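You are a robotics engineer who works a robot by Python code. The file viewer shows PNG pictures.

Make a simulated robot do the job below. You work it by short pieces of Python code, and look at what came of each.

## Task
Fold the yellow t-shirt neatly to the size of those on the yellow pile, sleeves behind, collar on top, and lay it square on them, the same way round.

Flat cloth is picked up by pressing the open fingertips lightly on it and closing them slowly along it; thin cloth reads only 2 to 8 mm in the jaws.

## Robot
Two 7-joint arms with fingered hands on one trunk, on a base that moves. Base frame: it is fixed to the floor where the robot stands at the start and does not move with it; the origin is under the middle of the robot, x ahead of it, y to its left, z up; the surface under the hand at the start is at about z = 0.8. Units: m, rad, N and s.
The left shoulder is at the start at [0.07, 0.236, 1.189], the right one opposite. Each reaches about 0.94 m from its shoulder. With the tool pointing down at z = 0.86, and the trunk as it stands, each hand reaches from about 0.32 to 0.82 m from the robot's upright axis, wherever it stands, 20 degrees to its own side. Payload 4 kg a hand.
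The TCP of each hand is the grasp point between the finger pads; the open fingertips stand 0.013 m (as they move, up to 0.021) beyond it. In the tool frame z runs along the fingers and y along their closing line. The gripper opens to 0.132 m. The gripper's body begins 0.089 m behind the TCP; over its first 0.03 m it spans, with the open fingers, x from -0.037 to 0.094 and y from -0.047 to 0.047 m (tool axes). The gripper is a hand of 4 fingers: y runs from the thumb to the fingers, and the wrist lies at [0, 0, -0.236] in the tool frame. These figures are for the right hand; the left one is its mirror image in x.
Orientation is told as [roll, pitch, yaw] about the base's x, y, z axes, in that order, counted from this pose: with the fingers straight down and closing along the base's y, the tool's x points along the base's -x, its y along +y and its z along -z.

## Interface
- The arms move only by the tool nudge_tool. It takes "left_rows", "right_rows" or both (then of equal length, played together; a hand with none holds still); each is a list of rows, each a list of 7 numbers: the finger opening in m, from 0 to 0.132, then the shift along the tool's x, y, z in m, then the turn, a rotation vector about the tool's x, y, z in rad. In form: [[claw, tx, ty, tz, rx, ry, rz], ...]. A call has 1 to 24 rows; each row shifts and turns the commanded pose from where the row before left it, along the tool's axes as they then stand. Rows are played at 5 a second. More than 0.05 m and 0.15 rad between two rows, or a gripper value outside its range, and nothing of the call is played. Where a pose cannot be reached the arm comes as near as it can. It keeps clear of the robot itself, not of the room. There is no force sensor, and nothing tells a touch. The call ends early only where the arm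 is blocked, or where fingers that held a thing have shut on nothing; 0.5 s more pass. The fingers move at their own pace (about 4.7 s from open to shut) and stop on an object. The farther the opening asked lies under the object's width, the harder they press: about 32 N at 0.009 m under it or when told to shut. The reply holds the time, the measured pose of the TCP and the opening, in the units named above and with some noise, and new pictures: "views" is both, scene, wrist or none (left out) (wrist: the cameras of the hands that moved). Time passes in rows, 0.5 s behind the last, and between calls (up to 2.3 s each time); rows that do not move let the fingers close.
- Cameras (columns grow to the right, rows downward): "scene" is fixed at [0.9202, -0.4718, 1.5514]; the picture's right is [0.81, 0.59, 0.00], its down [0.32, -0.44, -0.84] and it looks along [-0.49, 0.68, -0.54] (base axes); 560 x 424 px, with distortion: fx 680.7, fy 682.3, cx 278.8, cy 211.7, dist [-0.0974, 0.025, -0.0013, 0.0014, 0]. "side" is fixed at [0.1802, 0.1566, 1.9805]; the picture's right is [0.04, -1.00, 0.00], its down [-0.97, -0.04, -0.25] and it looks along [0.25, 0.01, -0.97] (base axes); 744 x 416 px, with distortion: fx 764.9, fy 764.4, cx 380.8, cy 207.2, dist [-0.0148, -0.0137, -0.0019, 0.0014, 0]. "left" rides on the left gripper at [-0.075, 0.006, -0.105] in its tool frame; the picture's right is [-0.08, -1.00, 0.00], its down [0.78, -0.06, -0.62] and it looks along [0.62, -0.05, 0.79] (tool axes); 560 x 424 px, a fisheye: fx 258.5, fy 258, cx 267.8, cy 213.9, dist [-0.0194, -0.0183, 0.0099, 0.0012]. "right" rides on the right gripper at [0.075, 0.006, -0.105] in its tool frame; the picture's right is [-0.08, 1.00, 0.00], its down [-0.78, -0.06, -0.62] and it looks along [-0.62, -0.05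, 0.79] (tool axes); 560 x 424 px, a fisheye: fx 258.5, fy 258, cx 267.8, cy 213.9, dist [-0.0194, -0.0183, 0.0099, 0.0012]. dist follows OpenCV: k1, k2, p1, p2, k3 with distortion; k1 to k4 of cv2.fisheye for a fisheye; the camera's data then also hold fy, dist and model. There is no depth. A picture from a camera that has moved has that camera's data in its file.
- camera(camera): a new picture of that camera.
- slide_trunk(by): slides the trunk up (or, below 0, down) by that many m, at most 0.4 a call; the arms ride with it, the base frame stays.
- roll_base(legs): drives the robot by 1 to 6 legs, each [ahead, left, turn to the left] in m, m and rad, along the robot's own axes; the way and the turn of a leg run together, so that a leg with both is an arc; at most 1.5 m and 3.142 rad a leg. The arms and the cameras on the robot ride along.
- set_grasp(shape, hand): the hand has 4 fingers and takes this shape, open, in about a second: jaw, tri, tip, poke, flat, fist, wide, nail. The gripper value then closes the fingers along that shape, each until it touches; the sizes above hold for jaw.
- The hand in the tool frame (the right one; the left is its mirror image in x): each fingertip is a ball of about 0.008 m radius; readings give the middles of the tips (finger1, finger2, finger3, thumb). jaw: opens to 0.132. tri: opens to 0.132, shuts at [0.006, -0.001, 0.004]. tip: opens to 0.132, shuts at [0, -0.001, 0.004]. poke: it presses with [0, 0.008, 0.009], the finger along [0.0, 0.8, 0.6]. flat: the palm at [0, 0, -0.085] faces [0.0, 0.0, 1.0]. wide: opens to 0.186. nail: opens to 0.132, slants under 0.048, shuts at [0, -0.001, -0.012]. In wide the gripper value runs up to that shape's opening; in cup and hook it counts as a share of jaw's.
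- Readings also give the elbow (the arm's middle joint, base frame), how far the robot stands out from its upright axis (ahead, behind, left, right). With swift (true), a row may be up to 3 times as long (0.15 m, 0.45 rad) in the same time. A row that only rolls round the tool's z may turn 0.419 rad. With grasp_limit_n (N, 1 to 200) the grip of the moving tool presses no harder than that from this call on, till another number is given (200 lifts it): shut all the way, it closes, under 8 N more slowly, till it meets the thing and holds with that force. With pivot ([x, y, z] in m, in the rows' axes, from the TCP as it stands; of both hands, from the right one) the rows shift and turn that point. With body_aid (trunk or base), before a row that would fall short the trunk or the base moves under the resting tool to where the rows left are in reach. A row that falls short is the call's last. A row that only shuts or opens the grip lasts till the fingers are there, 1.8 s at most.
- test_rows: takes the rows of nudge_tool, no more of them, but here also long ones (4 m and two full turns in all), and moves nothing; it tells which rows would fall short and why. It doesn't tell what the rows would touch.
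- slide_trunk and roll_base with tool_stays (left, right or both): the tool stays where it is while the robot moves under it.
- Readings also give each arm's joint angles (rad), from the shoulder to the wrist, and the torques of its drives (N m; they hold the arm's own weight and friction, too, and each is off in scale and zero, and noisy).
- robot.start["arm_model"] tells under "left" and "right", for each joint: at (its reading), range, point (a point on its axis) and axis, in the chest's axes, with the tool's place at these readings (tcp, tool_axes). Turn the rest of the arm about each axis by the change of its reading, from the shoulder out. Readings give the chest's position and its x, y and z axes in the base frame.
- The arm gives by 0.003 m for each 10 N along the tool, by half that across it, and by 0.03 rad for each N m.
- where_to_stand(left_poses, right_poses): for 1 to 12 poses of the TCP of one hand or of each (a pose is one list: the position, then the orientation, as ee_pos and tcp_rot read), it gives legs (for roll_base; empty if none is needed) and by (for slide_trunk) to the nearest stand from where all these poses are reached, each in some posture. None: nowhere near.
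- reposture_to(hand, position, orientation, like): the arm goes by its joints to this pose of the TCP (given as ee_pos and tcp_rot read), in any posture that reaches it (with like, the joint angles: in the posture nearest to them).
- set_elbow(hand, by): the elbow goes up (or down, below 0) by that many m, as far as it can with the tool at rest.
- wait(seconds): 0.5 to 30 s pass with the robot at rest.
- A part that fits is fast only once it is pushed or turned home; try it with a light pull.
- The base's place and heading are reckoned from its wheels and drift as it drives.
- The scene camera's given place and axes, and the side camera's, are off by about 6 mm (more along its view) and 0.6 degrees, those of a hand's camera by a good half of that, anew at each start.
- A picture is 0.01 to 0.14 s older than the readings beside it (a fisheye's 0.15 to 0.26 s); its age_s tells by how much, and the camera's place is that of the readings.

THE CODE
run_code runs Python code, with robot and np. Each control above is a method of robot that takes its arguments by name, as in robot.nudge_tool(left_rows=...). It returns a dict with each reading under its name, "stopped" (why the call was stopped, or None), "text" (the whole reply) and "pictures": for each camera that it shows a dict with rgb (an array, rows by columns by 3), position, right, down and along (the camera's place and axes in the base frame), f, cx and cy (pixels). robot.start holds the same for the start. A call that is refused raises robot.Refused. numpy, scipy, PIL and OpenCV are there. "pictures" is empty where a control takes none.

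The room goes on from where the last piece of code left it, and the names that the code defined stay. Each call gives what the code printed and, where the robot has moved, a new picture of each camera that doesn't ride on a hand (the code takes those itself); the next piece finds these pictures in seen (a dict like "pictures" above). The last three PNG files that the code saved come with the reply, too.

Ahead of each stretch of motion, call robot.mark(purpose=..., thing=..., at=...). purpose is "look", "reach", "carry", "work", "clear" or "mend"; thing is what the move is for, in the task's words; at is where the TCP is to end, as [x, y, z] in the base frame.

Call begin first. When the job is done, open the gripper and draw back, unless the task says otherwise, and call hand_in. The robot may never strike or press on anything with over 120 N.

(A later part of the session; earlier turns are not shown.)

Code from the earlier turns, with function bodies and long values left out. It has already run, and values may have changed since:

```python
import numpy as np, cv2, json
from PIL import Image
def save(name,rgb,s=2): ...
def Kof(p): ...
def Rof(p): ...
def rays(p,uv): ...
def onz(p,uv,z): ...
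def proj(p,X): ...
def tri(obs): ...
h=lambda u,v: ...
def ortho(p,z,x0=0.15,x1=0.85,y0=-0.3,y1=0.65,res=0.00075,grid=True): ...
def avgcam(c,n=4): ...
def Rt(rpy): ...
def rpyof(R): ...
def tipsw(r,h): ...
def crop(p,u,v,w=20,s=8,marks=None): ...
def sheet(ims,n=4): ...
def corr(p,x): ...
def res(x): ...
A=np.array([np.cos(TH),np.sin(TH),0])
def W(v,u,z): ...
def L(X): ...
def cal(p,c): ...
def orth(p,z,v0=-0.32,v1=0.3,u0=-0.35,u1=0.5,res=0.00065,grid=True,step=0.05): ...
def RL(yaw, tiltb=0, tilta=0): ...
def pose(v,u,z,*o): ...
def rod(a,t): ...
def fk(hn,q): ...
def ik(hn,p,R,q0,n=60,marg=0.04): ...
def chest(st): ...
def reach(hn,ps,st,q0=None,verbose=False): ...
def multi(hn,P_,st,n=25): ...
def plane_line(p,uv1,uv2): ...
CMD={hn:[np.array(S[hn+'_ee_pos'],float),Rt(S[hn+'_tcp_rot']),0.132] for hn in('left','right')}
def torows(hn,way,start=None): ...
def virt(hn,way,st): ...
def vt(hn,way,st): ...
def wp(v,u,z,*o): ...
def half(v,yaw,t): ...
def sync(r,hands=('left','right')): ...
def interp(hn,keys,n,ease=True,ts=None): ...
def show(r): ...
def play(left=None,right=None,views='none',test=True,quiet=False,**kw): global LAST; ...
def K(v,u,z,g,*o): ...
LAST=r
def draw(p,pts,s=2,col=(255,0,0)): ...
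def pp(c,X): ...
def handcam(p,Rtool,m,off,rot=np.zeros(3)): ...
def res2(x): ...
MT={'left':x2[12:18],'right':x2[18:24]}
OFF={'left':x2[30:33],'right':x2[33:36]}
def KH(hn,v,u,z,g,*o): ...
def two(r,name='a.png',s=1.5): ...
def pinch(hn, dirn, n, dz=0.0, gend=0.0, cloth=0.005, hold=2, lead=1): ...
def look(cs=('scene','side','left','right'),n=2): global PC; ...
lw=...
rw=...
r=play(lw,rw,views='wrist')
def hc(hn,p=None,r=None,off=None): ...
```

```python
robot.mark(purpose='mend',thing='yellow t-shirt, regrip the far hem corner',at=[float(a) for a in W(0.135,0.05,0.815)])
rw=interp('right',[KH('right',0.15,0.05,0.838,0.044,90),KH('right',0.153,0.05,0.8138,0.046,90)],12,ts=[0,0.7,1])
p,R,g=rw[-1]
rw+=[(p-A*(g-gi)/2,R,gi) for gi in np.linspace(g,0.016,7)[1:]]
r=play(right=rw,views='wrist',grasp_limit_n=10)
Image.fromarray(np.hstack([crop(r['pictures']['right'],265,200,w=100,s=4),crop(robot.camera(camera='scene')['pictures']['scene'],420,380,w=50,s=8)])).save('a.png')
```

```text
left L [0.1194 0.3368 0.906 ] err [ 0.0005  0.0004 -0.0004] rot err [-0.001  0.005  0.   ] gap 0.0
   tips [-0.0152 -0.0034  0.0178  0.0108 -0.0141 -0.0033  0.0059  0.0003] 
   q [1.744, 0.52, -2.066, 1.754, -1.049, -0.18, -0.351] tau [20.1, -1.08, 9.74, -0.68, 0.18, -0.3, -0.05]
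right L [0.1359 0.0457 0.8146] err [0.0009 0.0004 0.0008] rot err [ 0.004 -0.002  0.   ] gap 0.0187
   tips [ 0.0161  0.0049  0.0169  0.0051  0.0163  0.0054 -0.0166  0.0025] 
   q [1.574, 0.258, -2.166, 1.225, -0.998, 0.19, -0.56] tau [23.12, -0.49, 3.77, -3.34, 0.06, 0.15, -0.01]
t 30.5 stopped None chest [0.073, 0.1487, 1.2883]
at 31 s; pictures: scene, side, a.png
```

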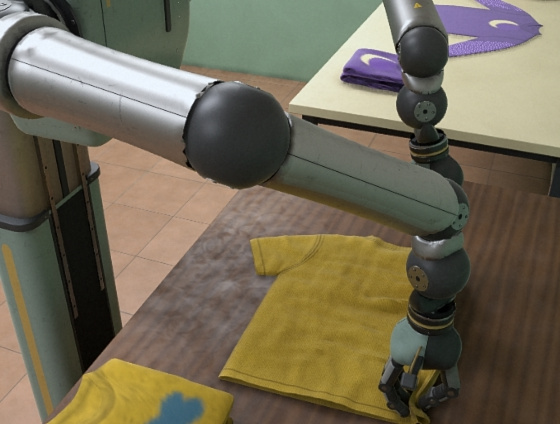

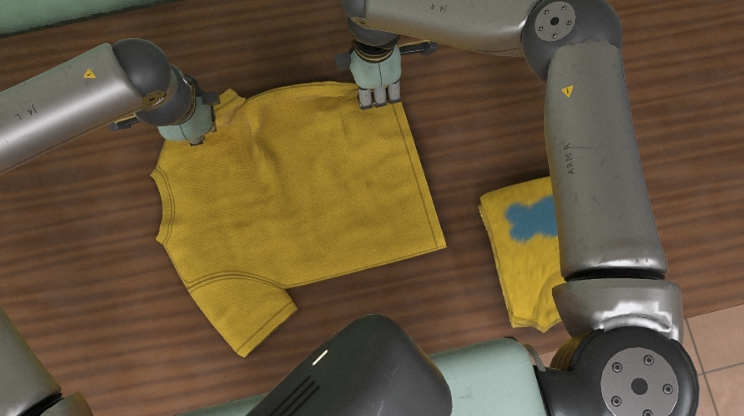

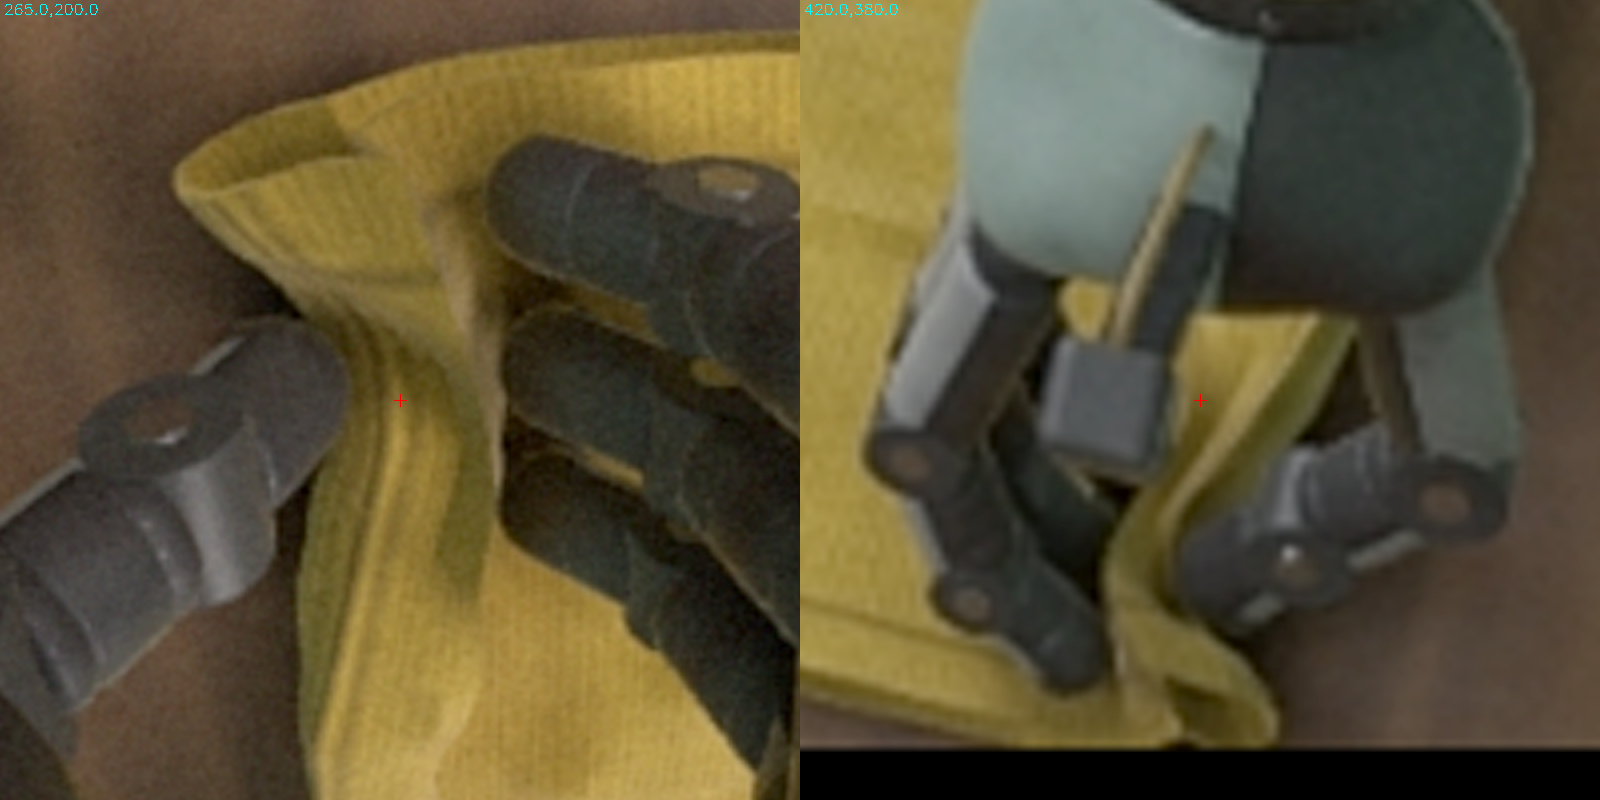

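```python
p,R,g=CMD['right']
rw=[(p-A*0.003,R,0.009),(p-A*0.006,R,0.0),(p-A*0.006,R,0.0),(p-A*0.006,R,0.0)]
r=play(right=rw,views='wrist',grasp_limit_n=10)
Image.fromarray(np.hstack([crop(r['pictures']['right'],265,200,w=100,s=4),crop(robot.camera(camera='scene')['pictures']['scene'],420,380,w=50,s=8)])).save('a.png')
Image.fromarray(crop(robot.camera(camera='left')['pictures']['left'],265,200,w=130,s=3)).save('b.png')
```

```text
left L [0.1195 0.3365 0.9059] err [ 0.0007  0.0002 -0.0005] rot err [-0.001  0.005  0.   ] gap 0.0
   tips [-0.0152 -0.0034  0.0178  0.0108 -0.0141 -0.0033  0.0059  0.0003] 
   q [1.744, 0.52, -2.066, 1.756, -1.051, -0.182, -0.351] tau [20.55, -0.67, 9.76, -0.45, 0.18, -0.36, -0.03]
right L [0.1303 0.0452 0.8139] err [0.0013 0.0001 0.0001] rot err [ 0.005 -0.003  0.002] gap 0.0059
   tips [ 0.006   0.0025  0.011   0.004   0.006   0.0036 -0.007   0.0011] 
   q [1.574, 0.272, -2.161, 1.257, -0.998, 0.171, -0.548] tau [22.24, -0.28, 4.41, -2.13, -0.15, 0.28, 0.04]
t 32.5 stopped None chest [0.0733, 0.1488, 1.2883]
at 33 s; pictures: scene, side, a.png, b.png
```

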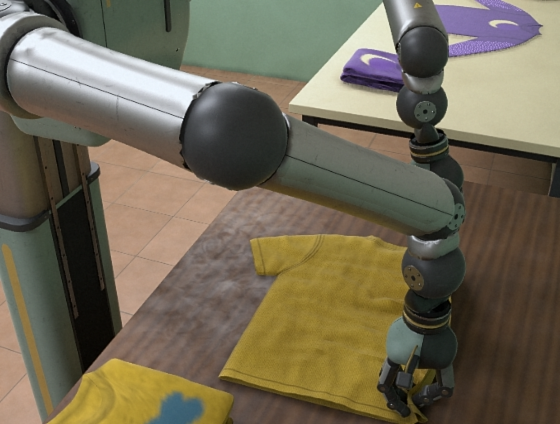

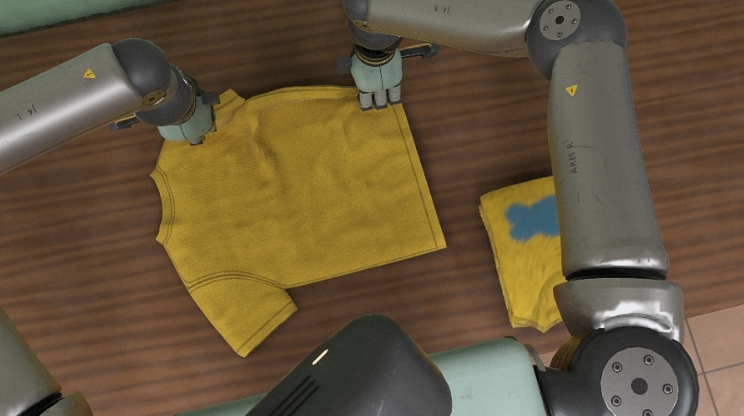

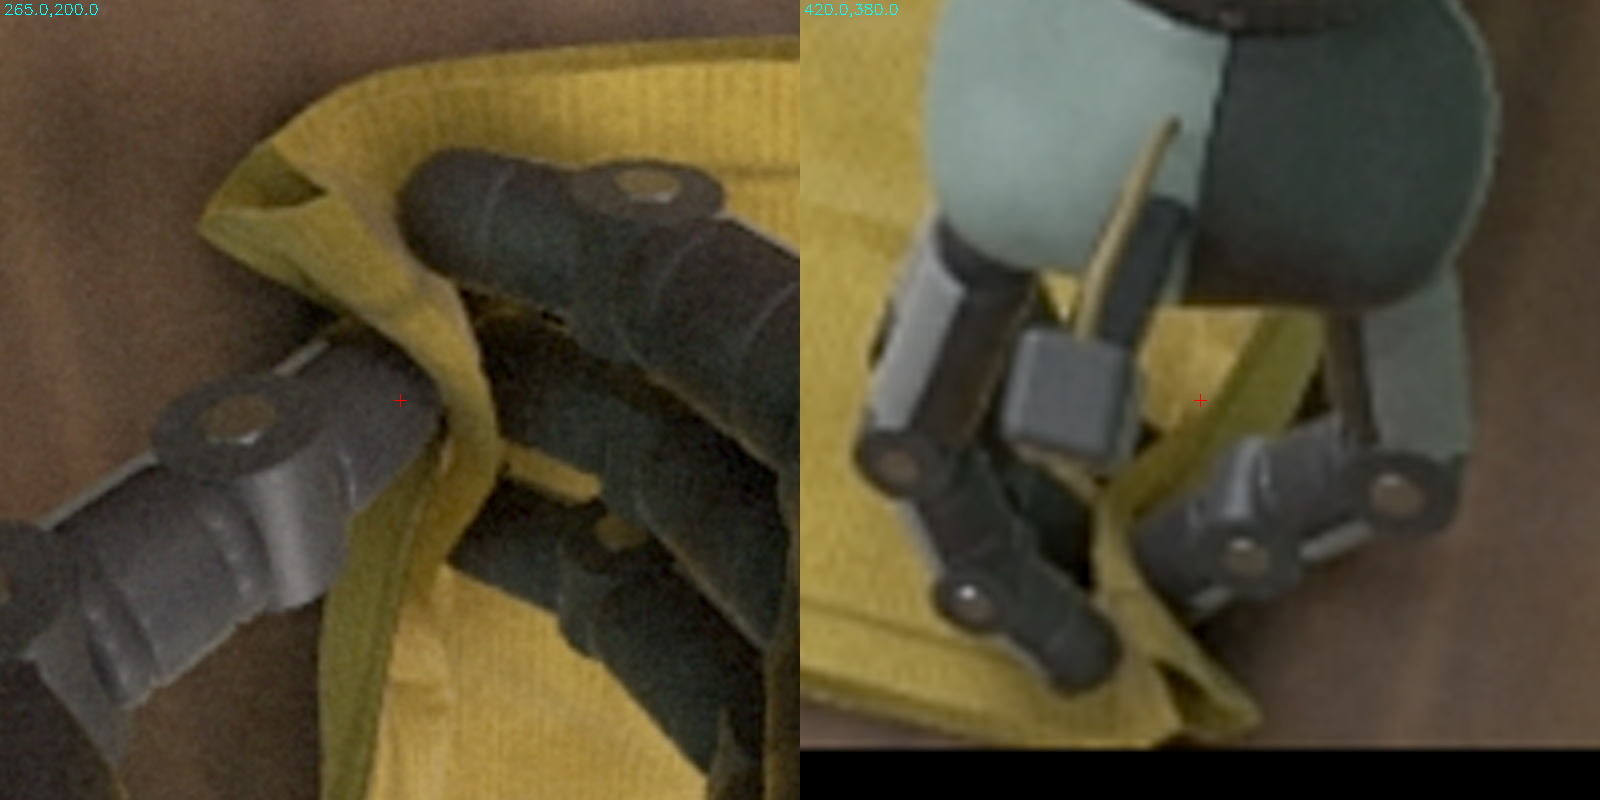

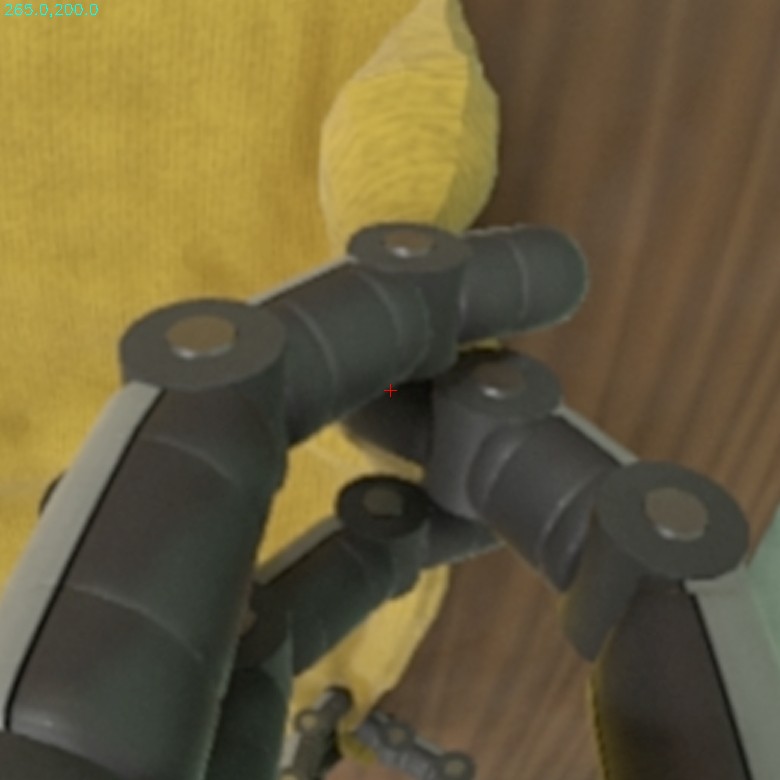

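```python
robot.mark(purpose='work',thing='yellow t-shirt, fold the far side in',at=[float(a) for a in W(-0.01,0.335,0.85)])
CMD['left'][2]=0.0
lw=interp('left',[KH('left',0.095,0.335,0.905,0,90,17),KH('left',0.045,0.335,0.89,0,90,24),KH('left',-0.005,0.335,0.855,0,90,32)],14,ts=[0,0.3,0.65,1])
rw=interp('right',[KH('right',0.125,0.047,0.836,0,90,9),KH('right',0.102,0.045,0.848,0,90,21),KH('right',0.075,0.043,0.842,0,90,32)],14,ts=[0,0.3,0.65,1])
r=play(lw,rw,views='wrist'); two(r)
def top(name='b.png',z=0.808,**k):
    look(); kk=dict(v0=-0.3,v1=0.25,u0=-0.05,u1=0.5,res=0.0006); kk.update(k)
    Image.fromarray(orth(PC['side'],z,**kk)).save(name)
top()
Image.fromarray(crop(PC['scene'],360,310,w=115,s=4)).save('c.png')
```

```text
left L [-0.002   0.3359  0.8541] err [ 0.001   0.0002 -0.0009] rot err [-0.003  0.003 -0.003] gap 0.0
   tips [-0.0152 -0.0034  0.019   0.0097 -0.0141 -0.0033  0.0077 -0.0015] 
   q [1.595, 0.539, -2.217, 2.215, -1.035, -0.902, 0.014] tau [16.79, -0.28, 8.15, 2.91, -0.09, -0.56, 0.0]
right L [0.0736 0.0391 0.843 ] err [0.0014 0.001  0.001 ] rot err [0.002 0.002 0.003] gap 0.0019
   tips [ 0.004   0.0029  0.0108  0.0051  0.0029  0.0025 -0.0061  0.001 ] 
   q [1.592, 0.536, -2.189, 1.976, -0.84, -0.754, -0.29] tau [19.69, -1.07, 6.02, -0.27, 0.2, -0.39, 0.06]
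t 36.5 stopped None chest [0.0726, 0.1483, 1.288]
at 37 s; pictures: scene, side, a.png, b.png, c.png
```

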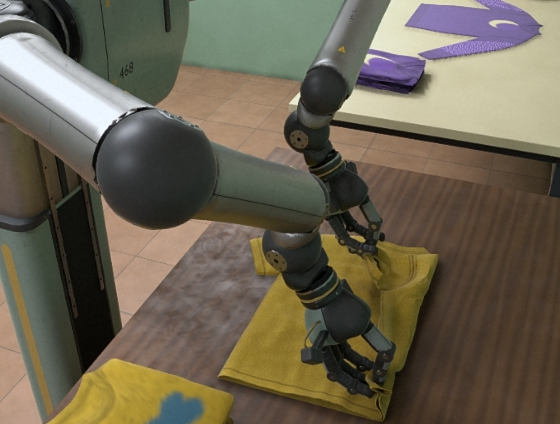

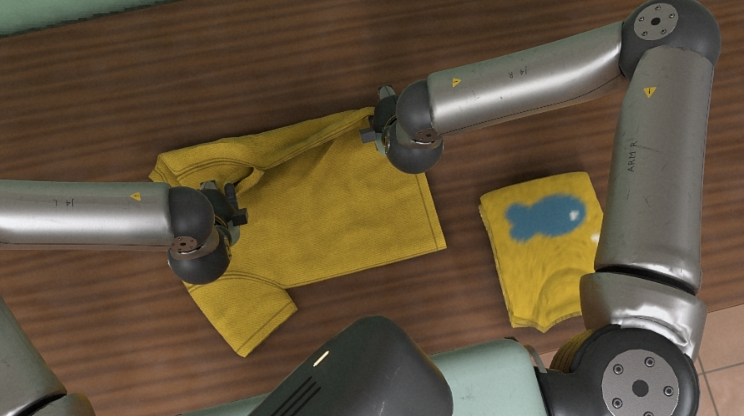

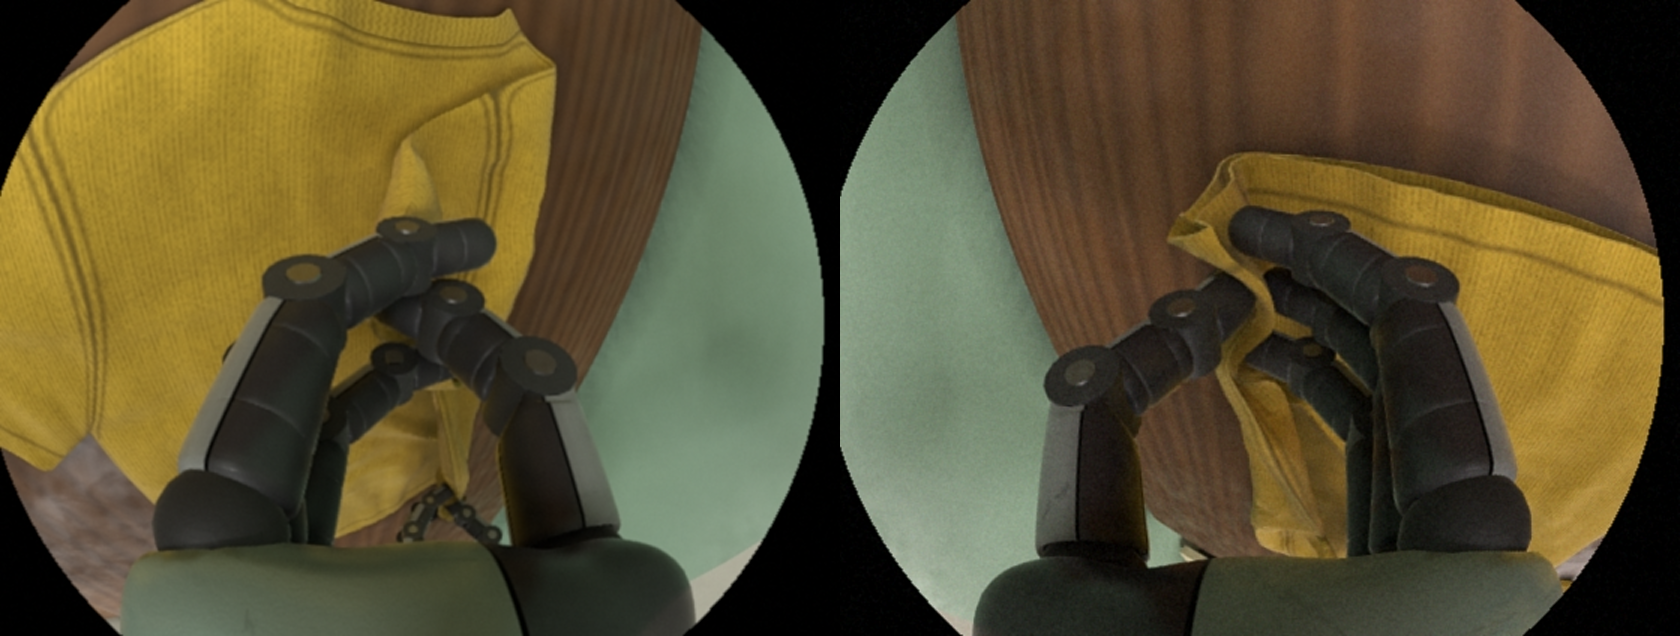

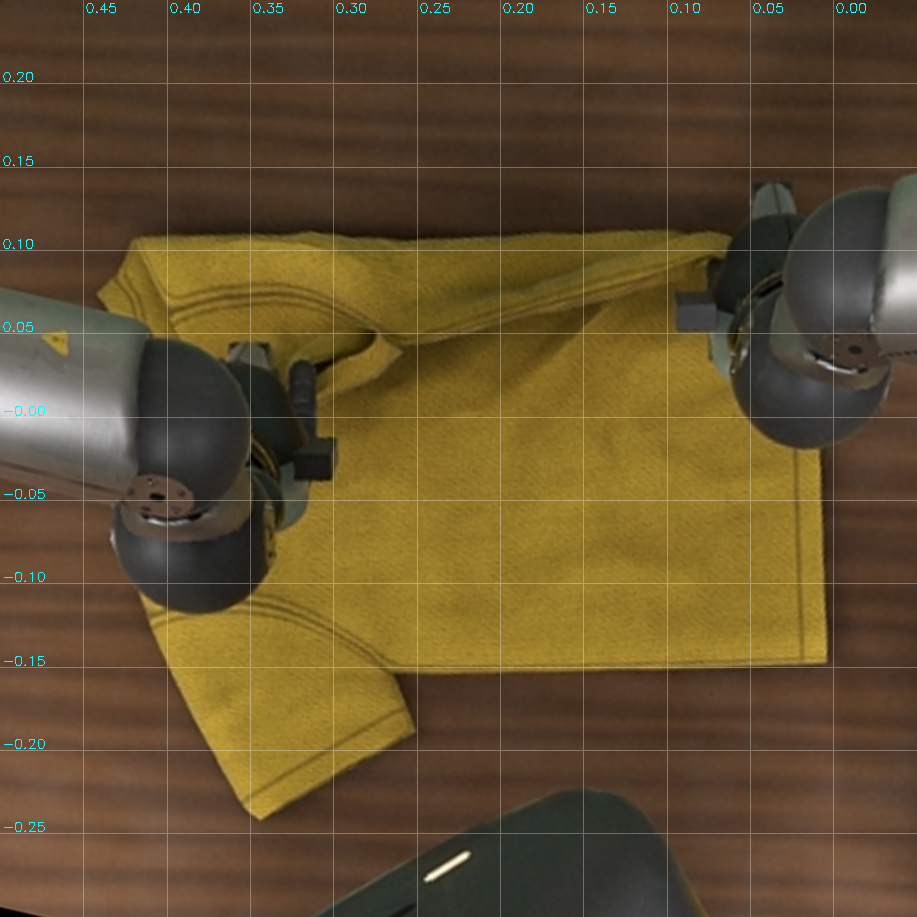

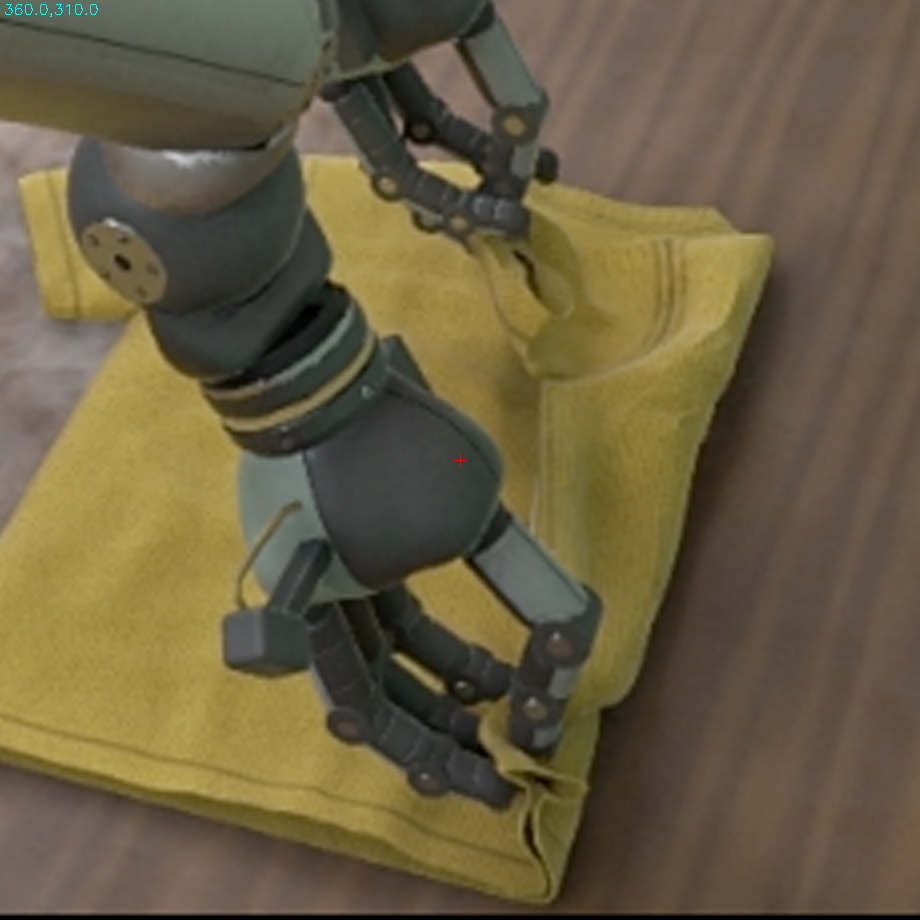

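```python
sp=lambda x,y:(245+x/4,195+y/4)
print(L(onz(PC['scene'],[sp(555,895),sp(635,685),sp(700,440),sp(770,245)],0.81)))
print(L(tri([(PC['scene'],sp(585,783)),(hc('right'),((1170-840)/1.5,240/1.5))])[0]), L(tri([(PC['scene'],sp(553,900)),(hc('right'),((1232-840)/1.5,155/1.5))])[0]))
print(L(tipsw(LAST,'right')),L(tipsw(LAST,'left')))
Image.fromarray(np.hstack([crop(PC['left'],275,170,w=130,s=3),crop(PC['right'],265,200,w=130,s=3)])).save('a.png')
Image.fromarray(crop(PC['scene'],385,265,w=55,s=8)).save('b.png')
```

```text
[[0.1052 0.0083 0.81  ]
 [0.1091 0.1171 0.81  ]
 [0.1039 0.2659 0.81  ]
 [0.1071 0.414  0.81  ]]
[0.1067 0.0312 0.8421] [0.1038 0.0099 0.8037]
[[0.0718 0.0162 0.8384]
 [0.0671 0.0387 0.833 ]
 [0.0724 0.0623 0.8394]
 [0.0793 0.0392 0.8454]] [[ 0.0092  0.3593  0.865 ]
 [-0.013   0.3356  0.8358]
 [ 0.0082  0.3127  0.8644]
 [-0.0093  0.3357  0.8513]]
at 37 s; pictures: a.png, b.png
```

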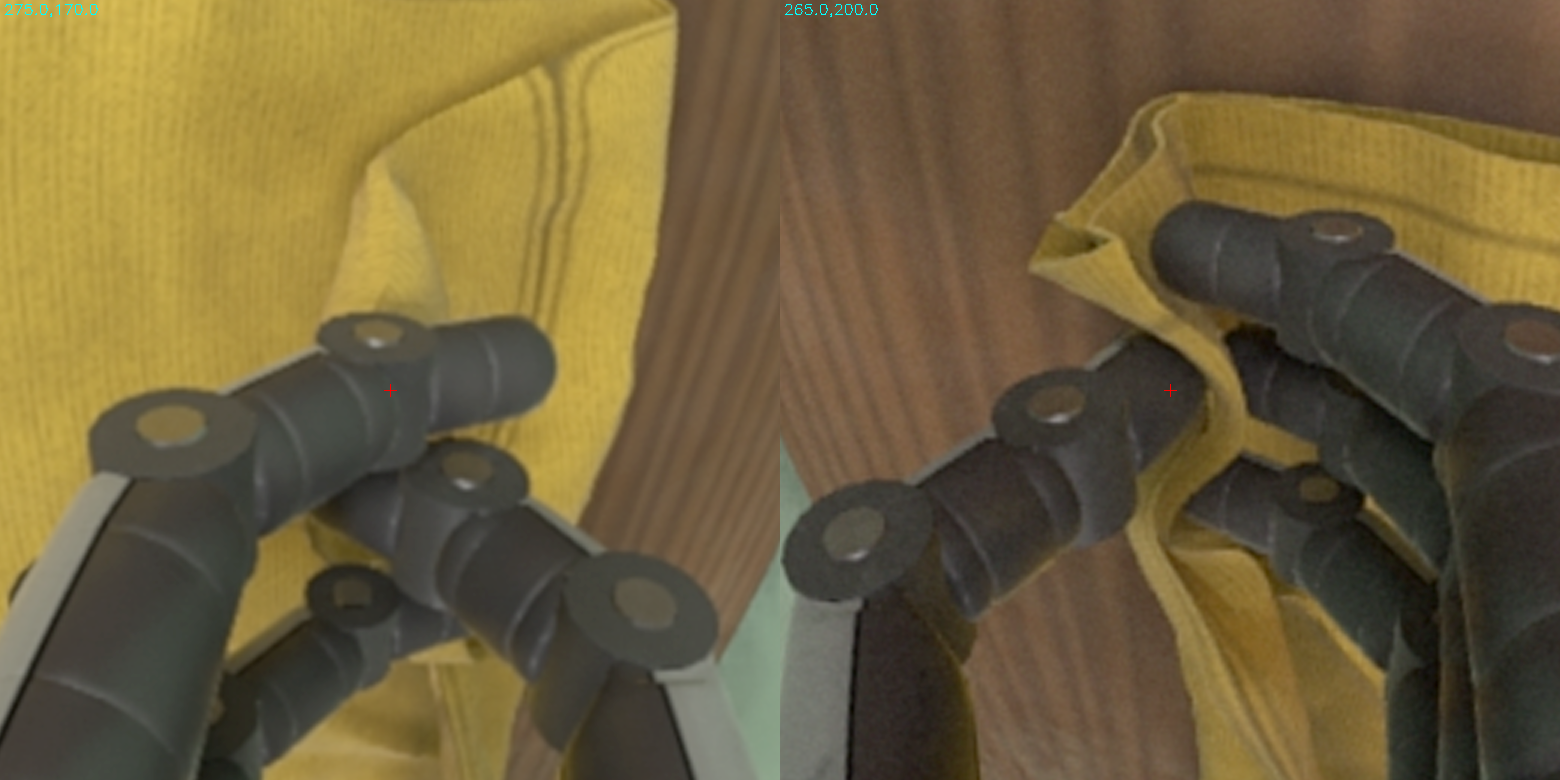

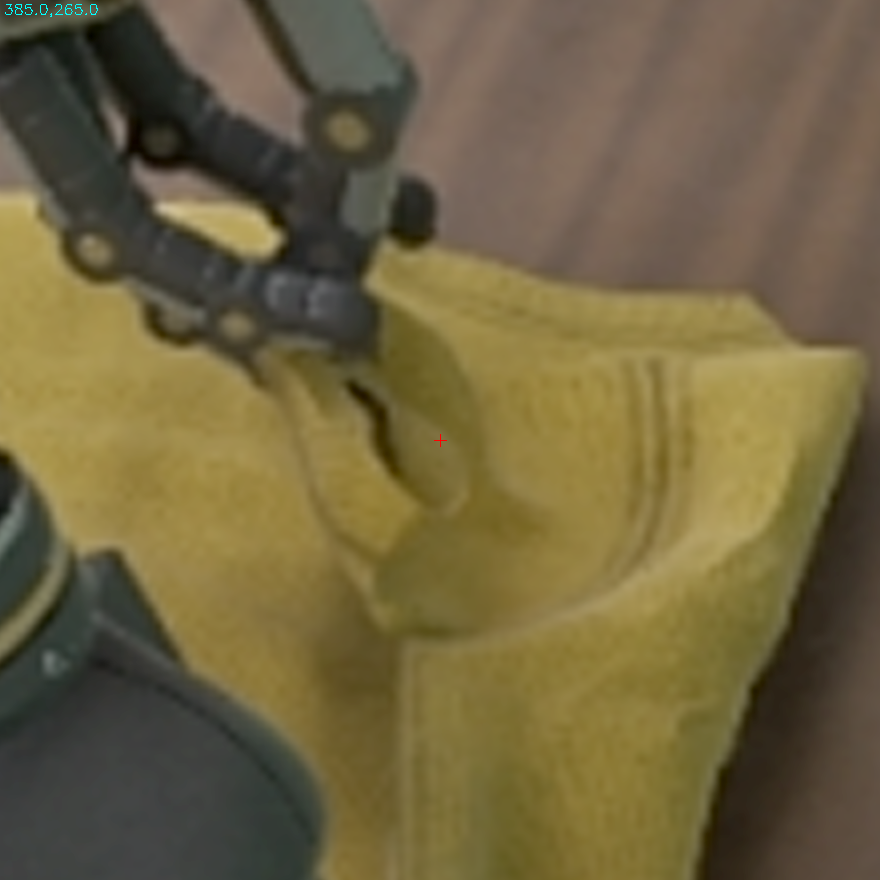

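```python
lw=interp('left',[KH('left',-0.034,0.335,0.838,0,90,34)],5,ease=False)
rw=interp('right',[KH('right',0.063,0.042,0.829,0,90,36)],5,ease=False)
r=play(lw,rw,quiet=True)
robot.mark(purpose='clear',thing='yellow t-shirt, far flap',at=[float(a) for a in W(-0.09,0.335,0.87)])
lw=interp('left',[KH('left',-0.036,0.335,0.840,0.03,90,34),KH('left',-0.065,0.335,0.848,0.044,90,30),KH('left',-0.11,0.335,0.875,0.044,90,18)],16,ts=[0,0.42,0.72,1],ease=False)
rw=interp('right',[KH('right',0.060,0.042,0.833,0.022,90,36),KH('right',0.015,0.042,0.835,0.028,90,32),KH('right',-0.03,0.042,0.865,0.044,90,18)],16,ts=[0,0.35,0.72,1],ease=False)
r=play(lw,rw,views='wrist'); two(r); top()
Image.fromarray(crop(PC['scene'],340,310,w=115,s=4)).save('c.png')
```

```text
left L [-0.1063  0.3354  0.8746] err [ 0.0018 -0.0002 -0.0004] rot err [0.002 0.002 0.001] gap 0.0426
   tips [ 0.0298  0.0057  0.0306  0.0055  0.0304  0.0052 -0.032   0.0042] 
   q [1.627, 0.499, -2.143, 2.436, -1.274, -0.672, 0.347] tau [15.28, -0.96, 7.03, 2.92, -0.24, -0.38, 0.0]
right L [-0.032   0.0376  0.8642] err [ 0.001   0.0004 -0.0008] rot err [-0.001 -0.002  0.   ] gap 0.042
   tips [ 0.0298  0.0055  0.0302  0.006   0.0293  0.0053 -0.031   0.0038] 
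   q [1.593, 0.583, -2.058, 2.203, -1.162, -0.578, -0.023] tau [17.44, -0.84, 5.74, 0.47, 0.06, -0.06, 0.09]
t 43.9 stopped None chest [0.0722, 0.148, 1.2884]
at 44 s; pictures: scene, side, a.png, b.png, c.png
```

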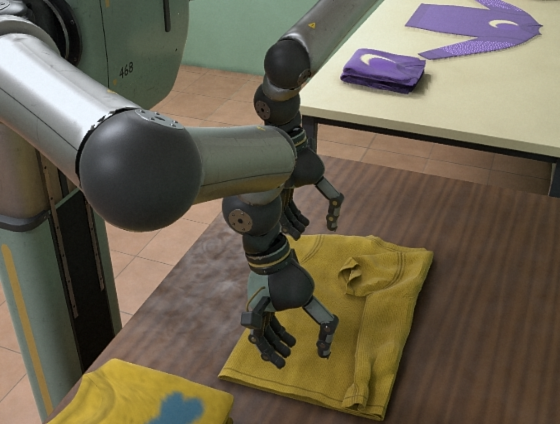

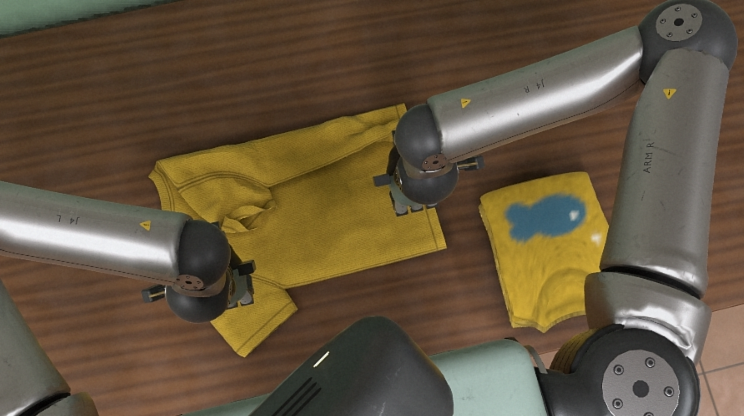

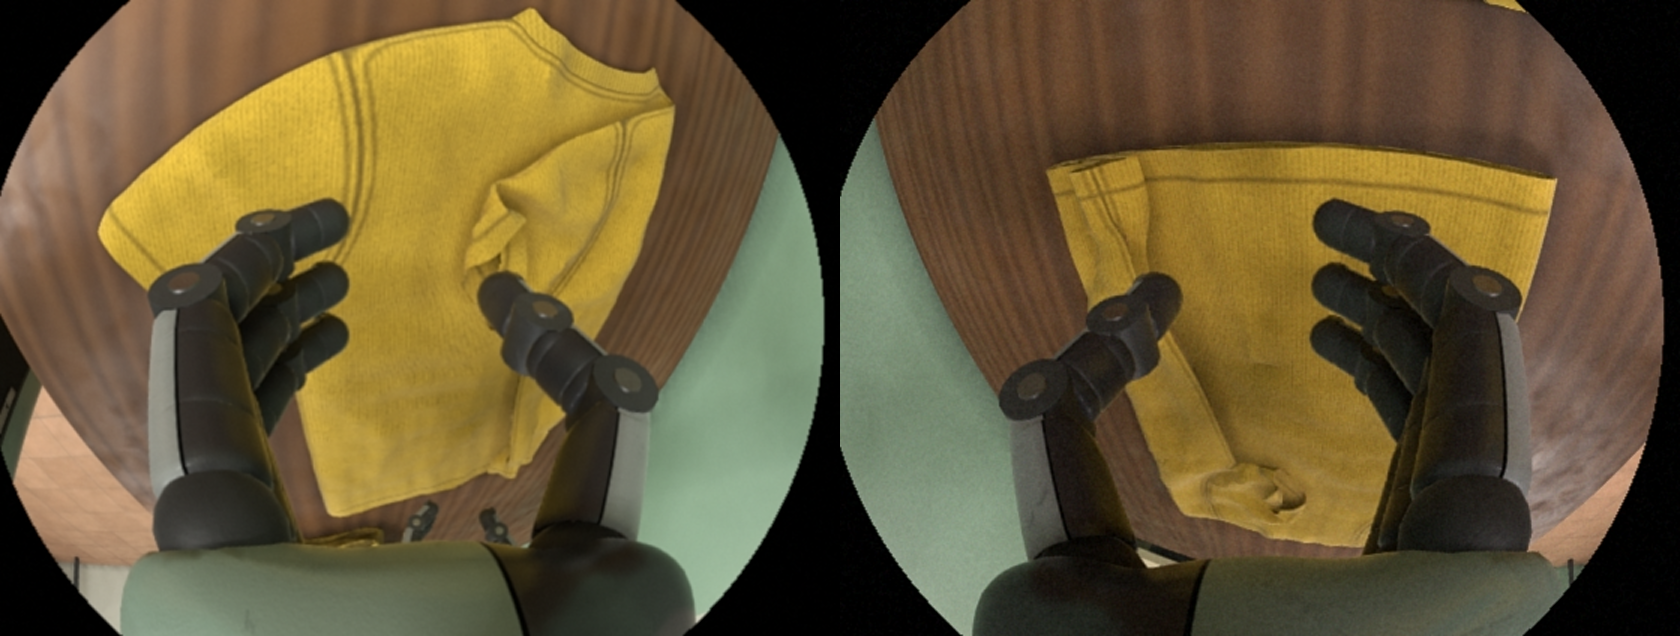

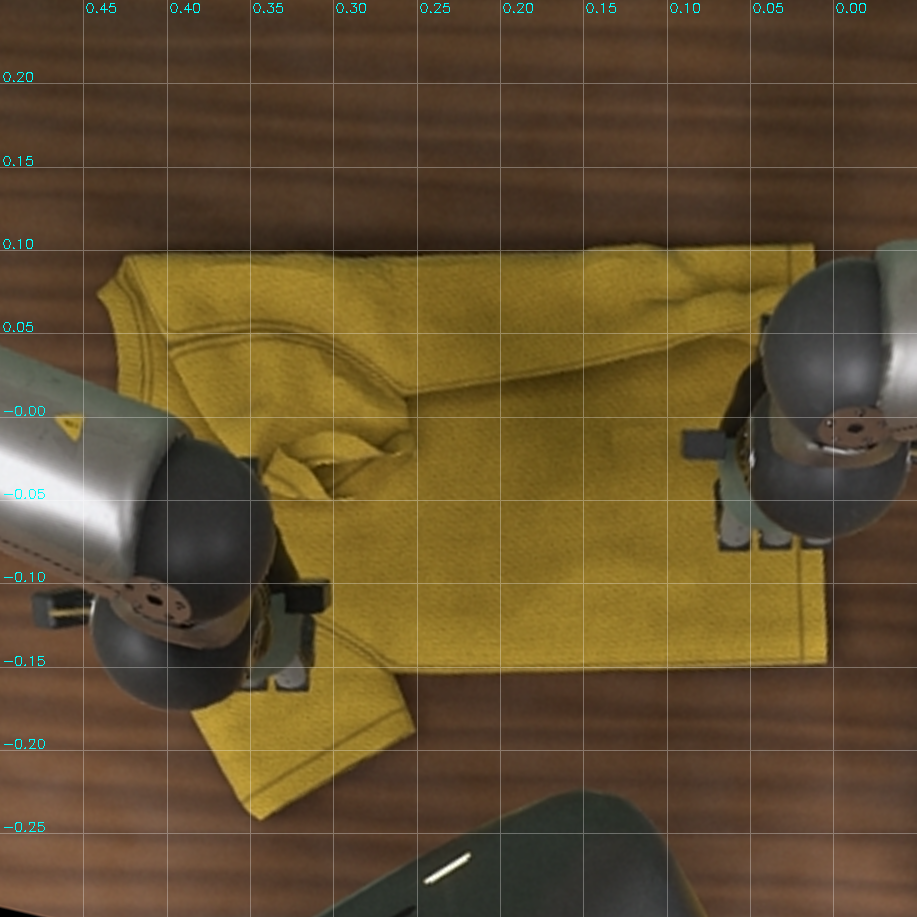

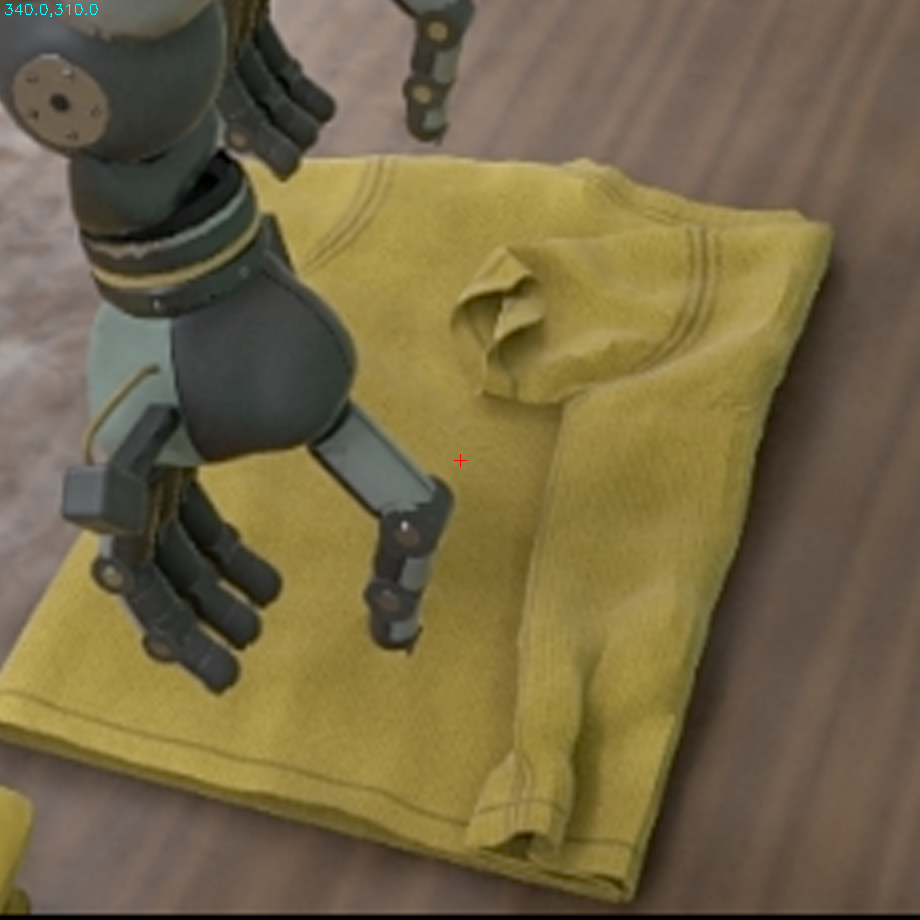

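```python
look(n=4)
Image.fromarray(np.hstack([crop(PC['left'],345,160,w=60,s=6),crop(PC['scene'],360,272,w=30,s=12)])).save('a.png')
Image.fromarray(np.hstack([crop(PC['right'],180,150,w=60,s=6),crop(PC['scene'],360,395,w=30,s=12)])).save('b.png')
Image.fromarray(np.hstack([crop(PC['side'],240,210,w=45,s=8),crop(PC['right'],275,325,w=45,s=8)])).save('c.png')
```

```text
at 44 s; pictures: a.png, b.png, c.png
```

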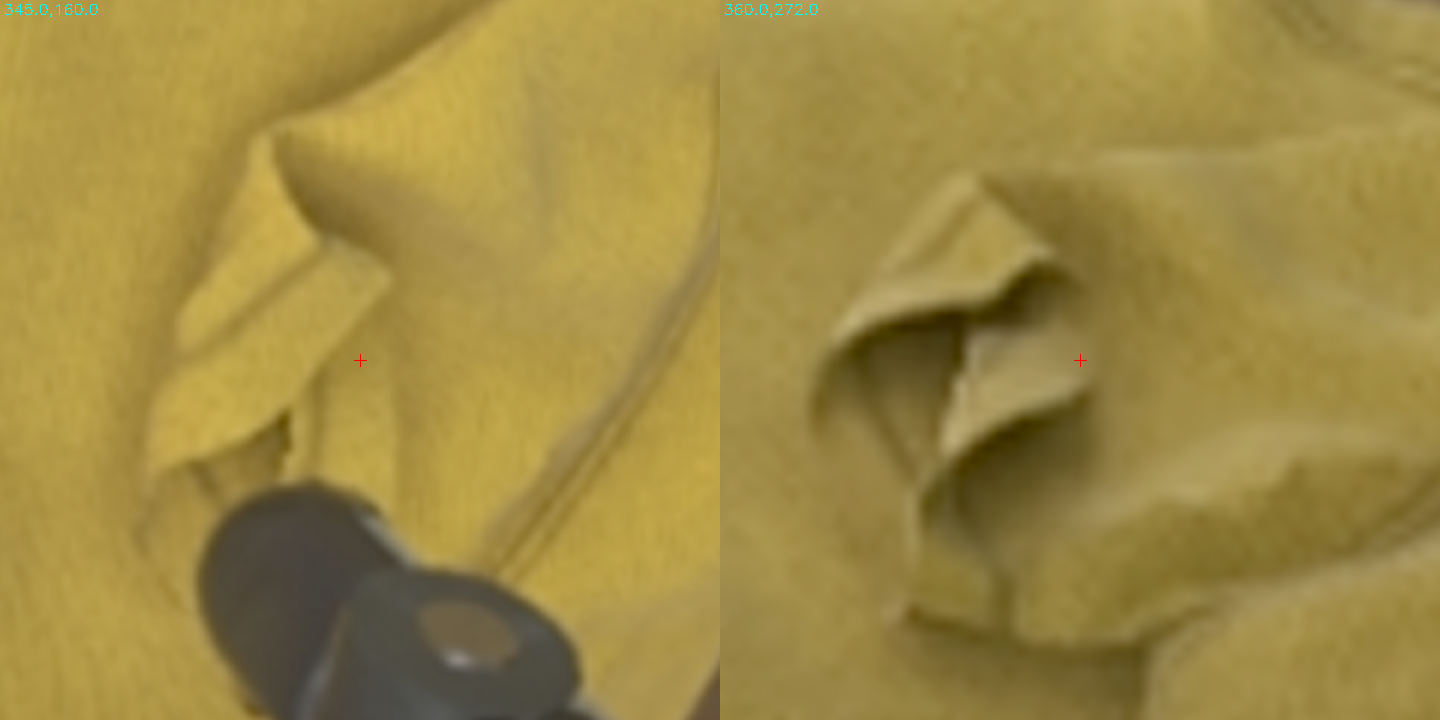

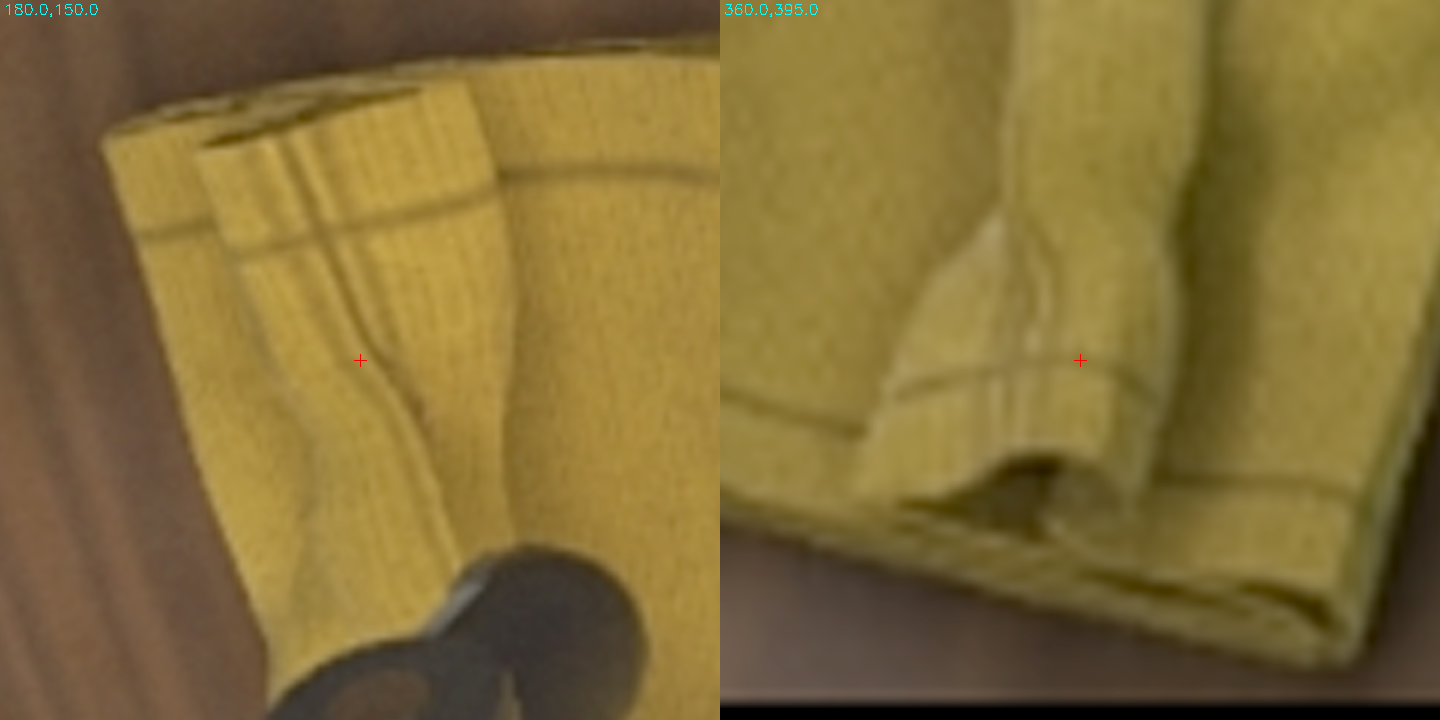

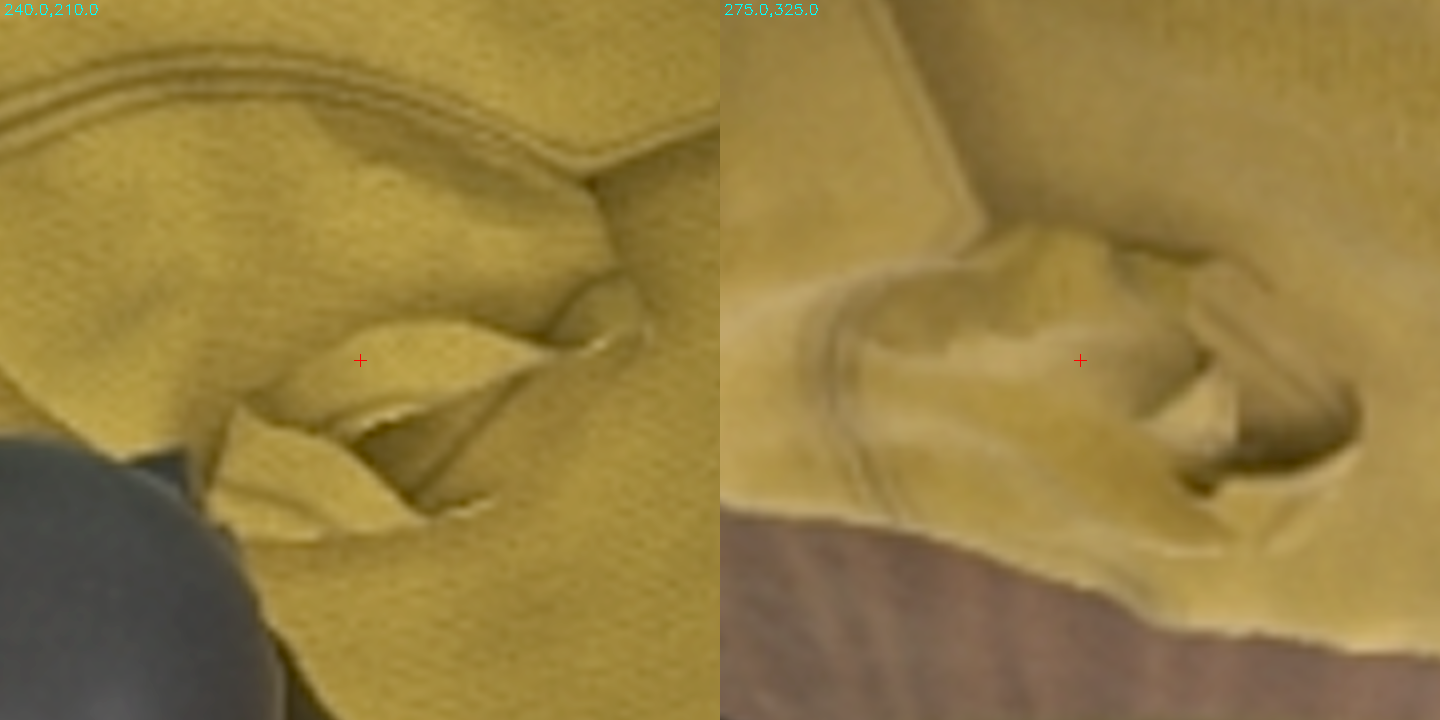

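```python
Image.fromarray(np.hstack([orth(hc('left'),0.804,v0=-0.28,v1=0.12,u0=0.2,u1=0.48,res=0.0005,step=0.02),orth(PC['side'],0.804,v0=-0.28,v1=0.12,u0=0.2,u1=0.48,res=0.0005,step=0.02)])).save('a.png')
Image.fromarray(np.hstack([orth(hc('right'),0.804,v0=-0.2,v1=0.14,u0=-0.06,u1=0.2,res=0.0005,step=0.02),orth(PC['side'],0.804,v0=-0.2,v1=0.14,u0=-0.06,u1=0.2,res=0.0005,step=0.02)])).save('b.png')
```

```text
at 44 s; pictures: a.png, b.png
```

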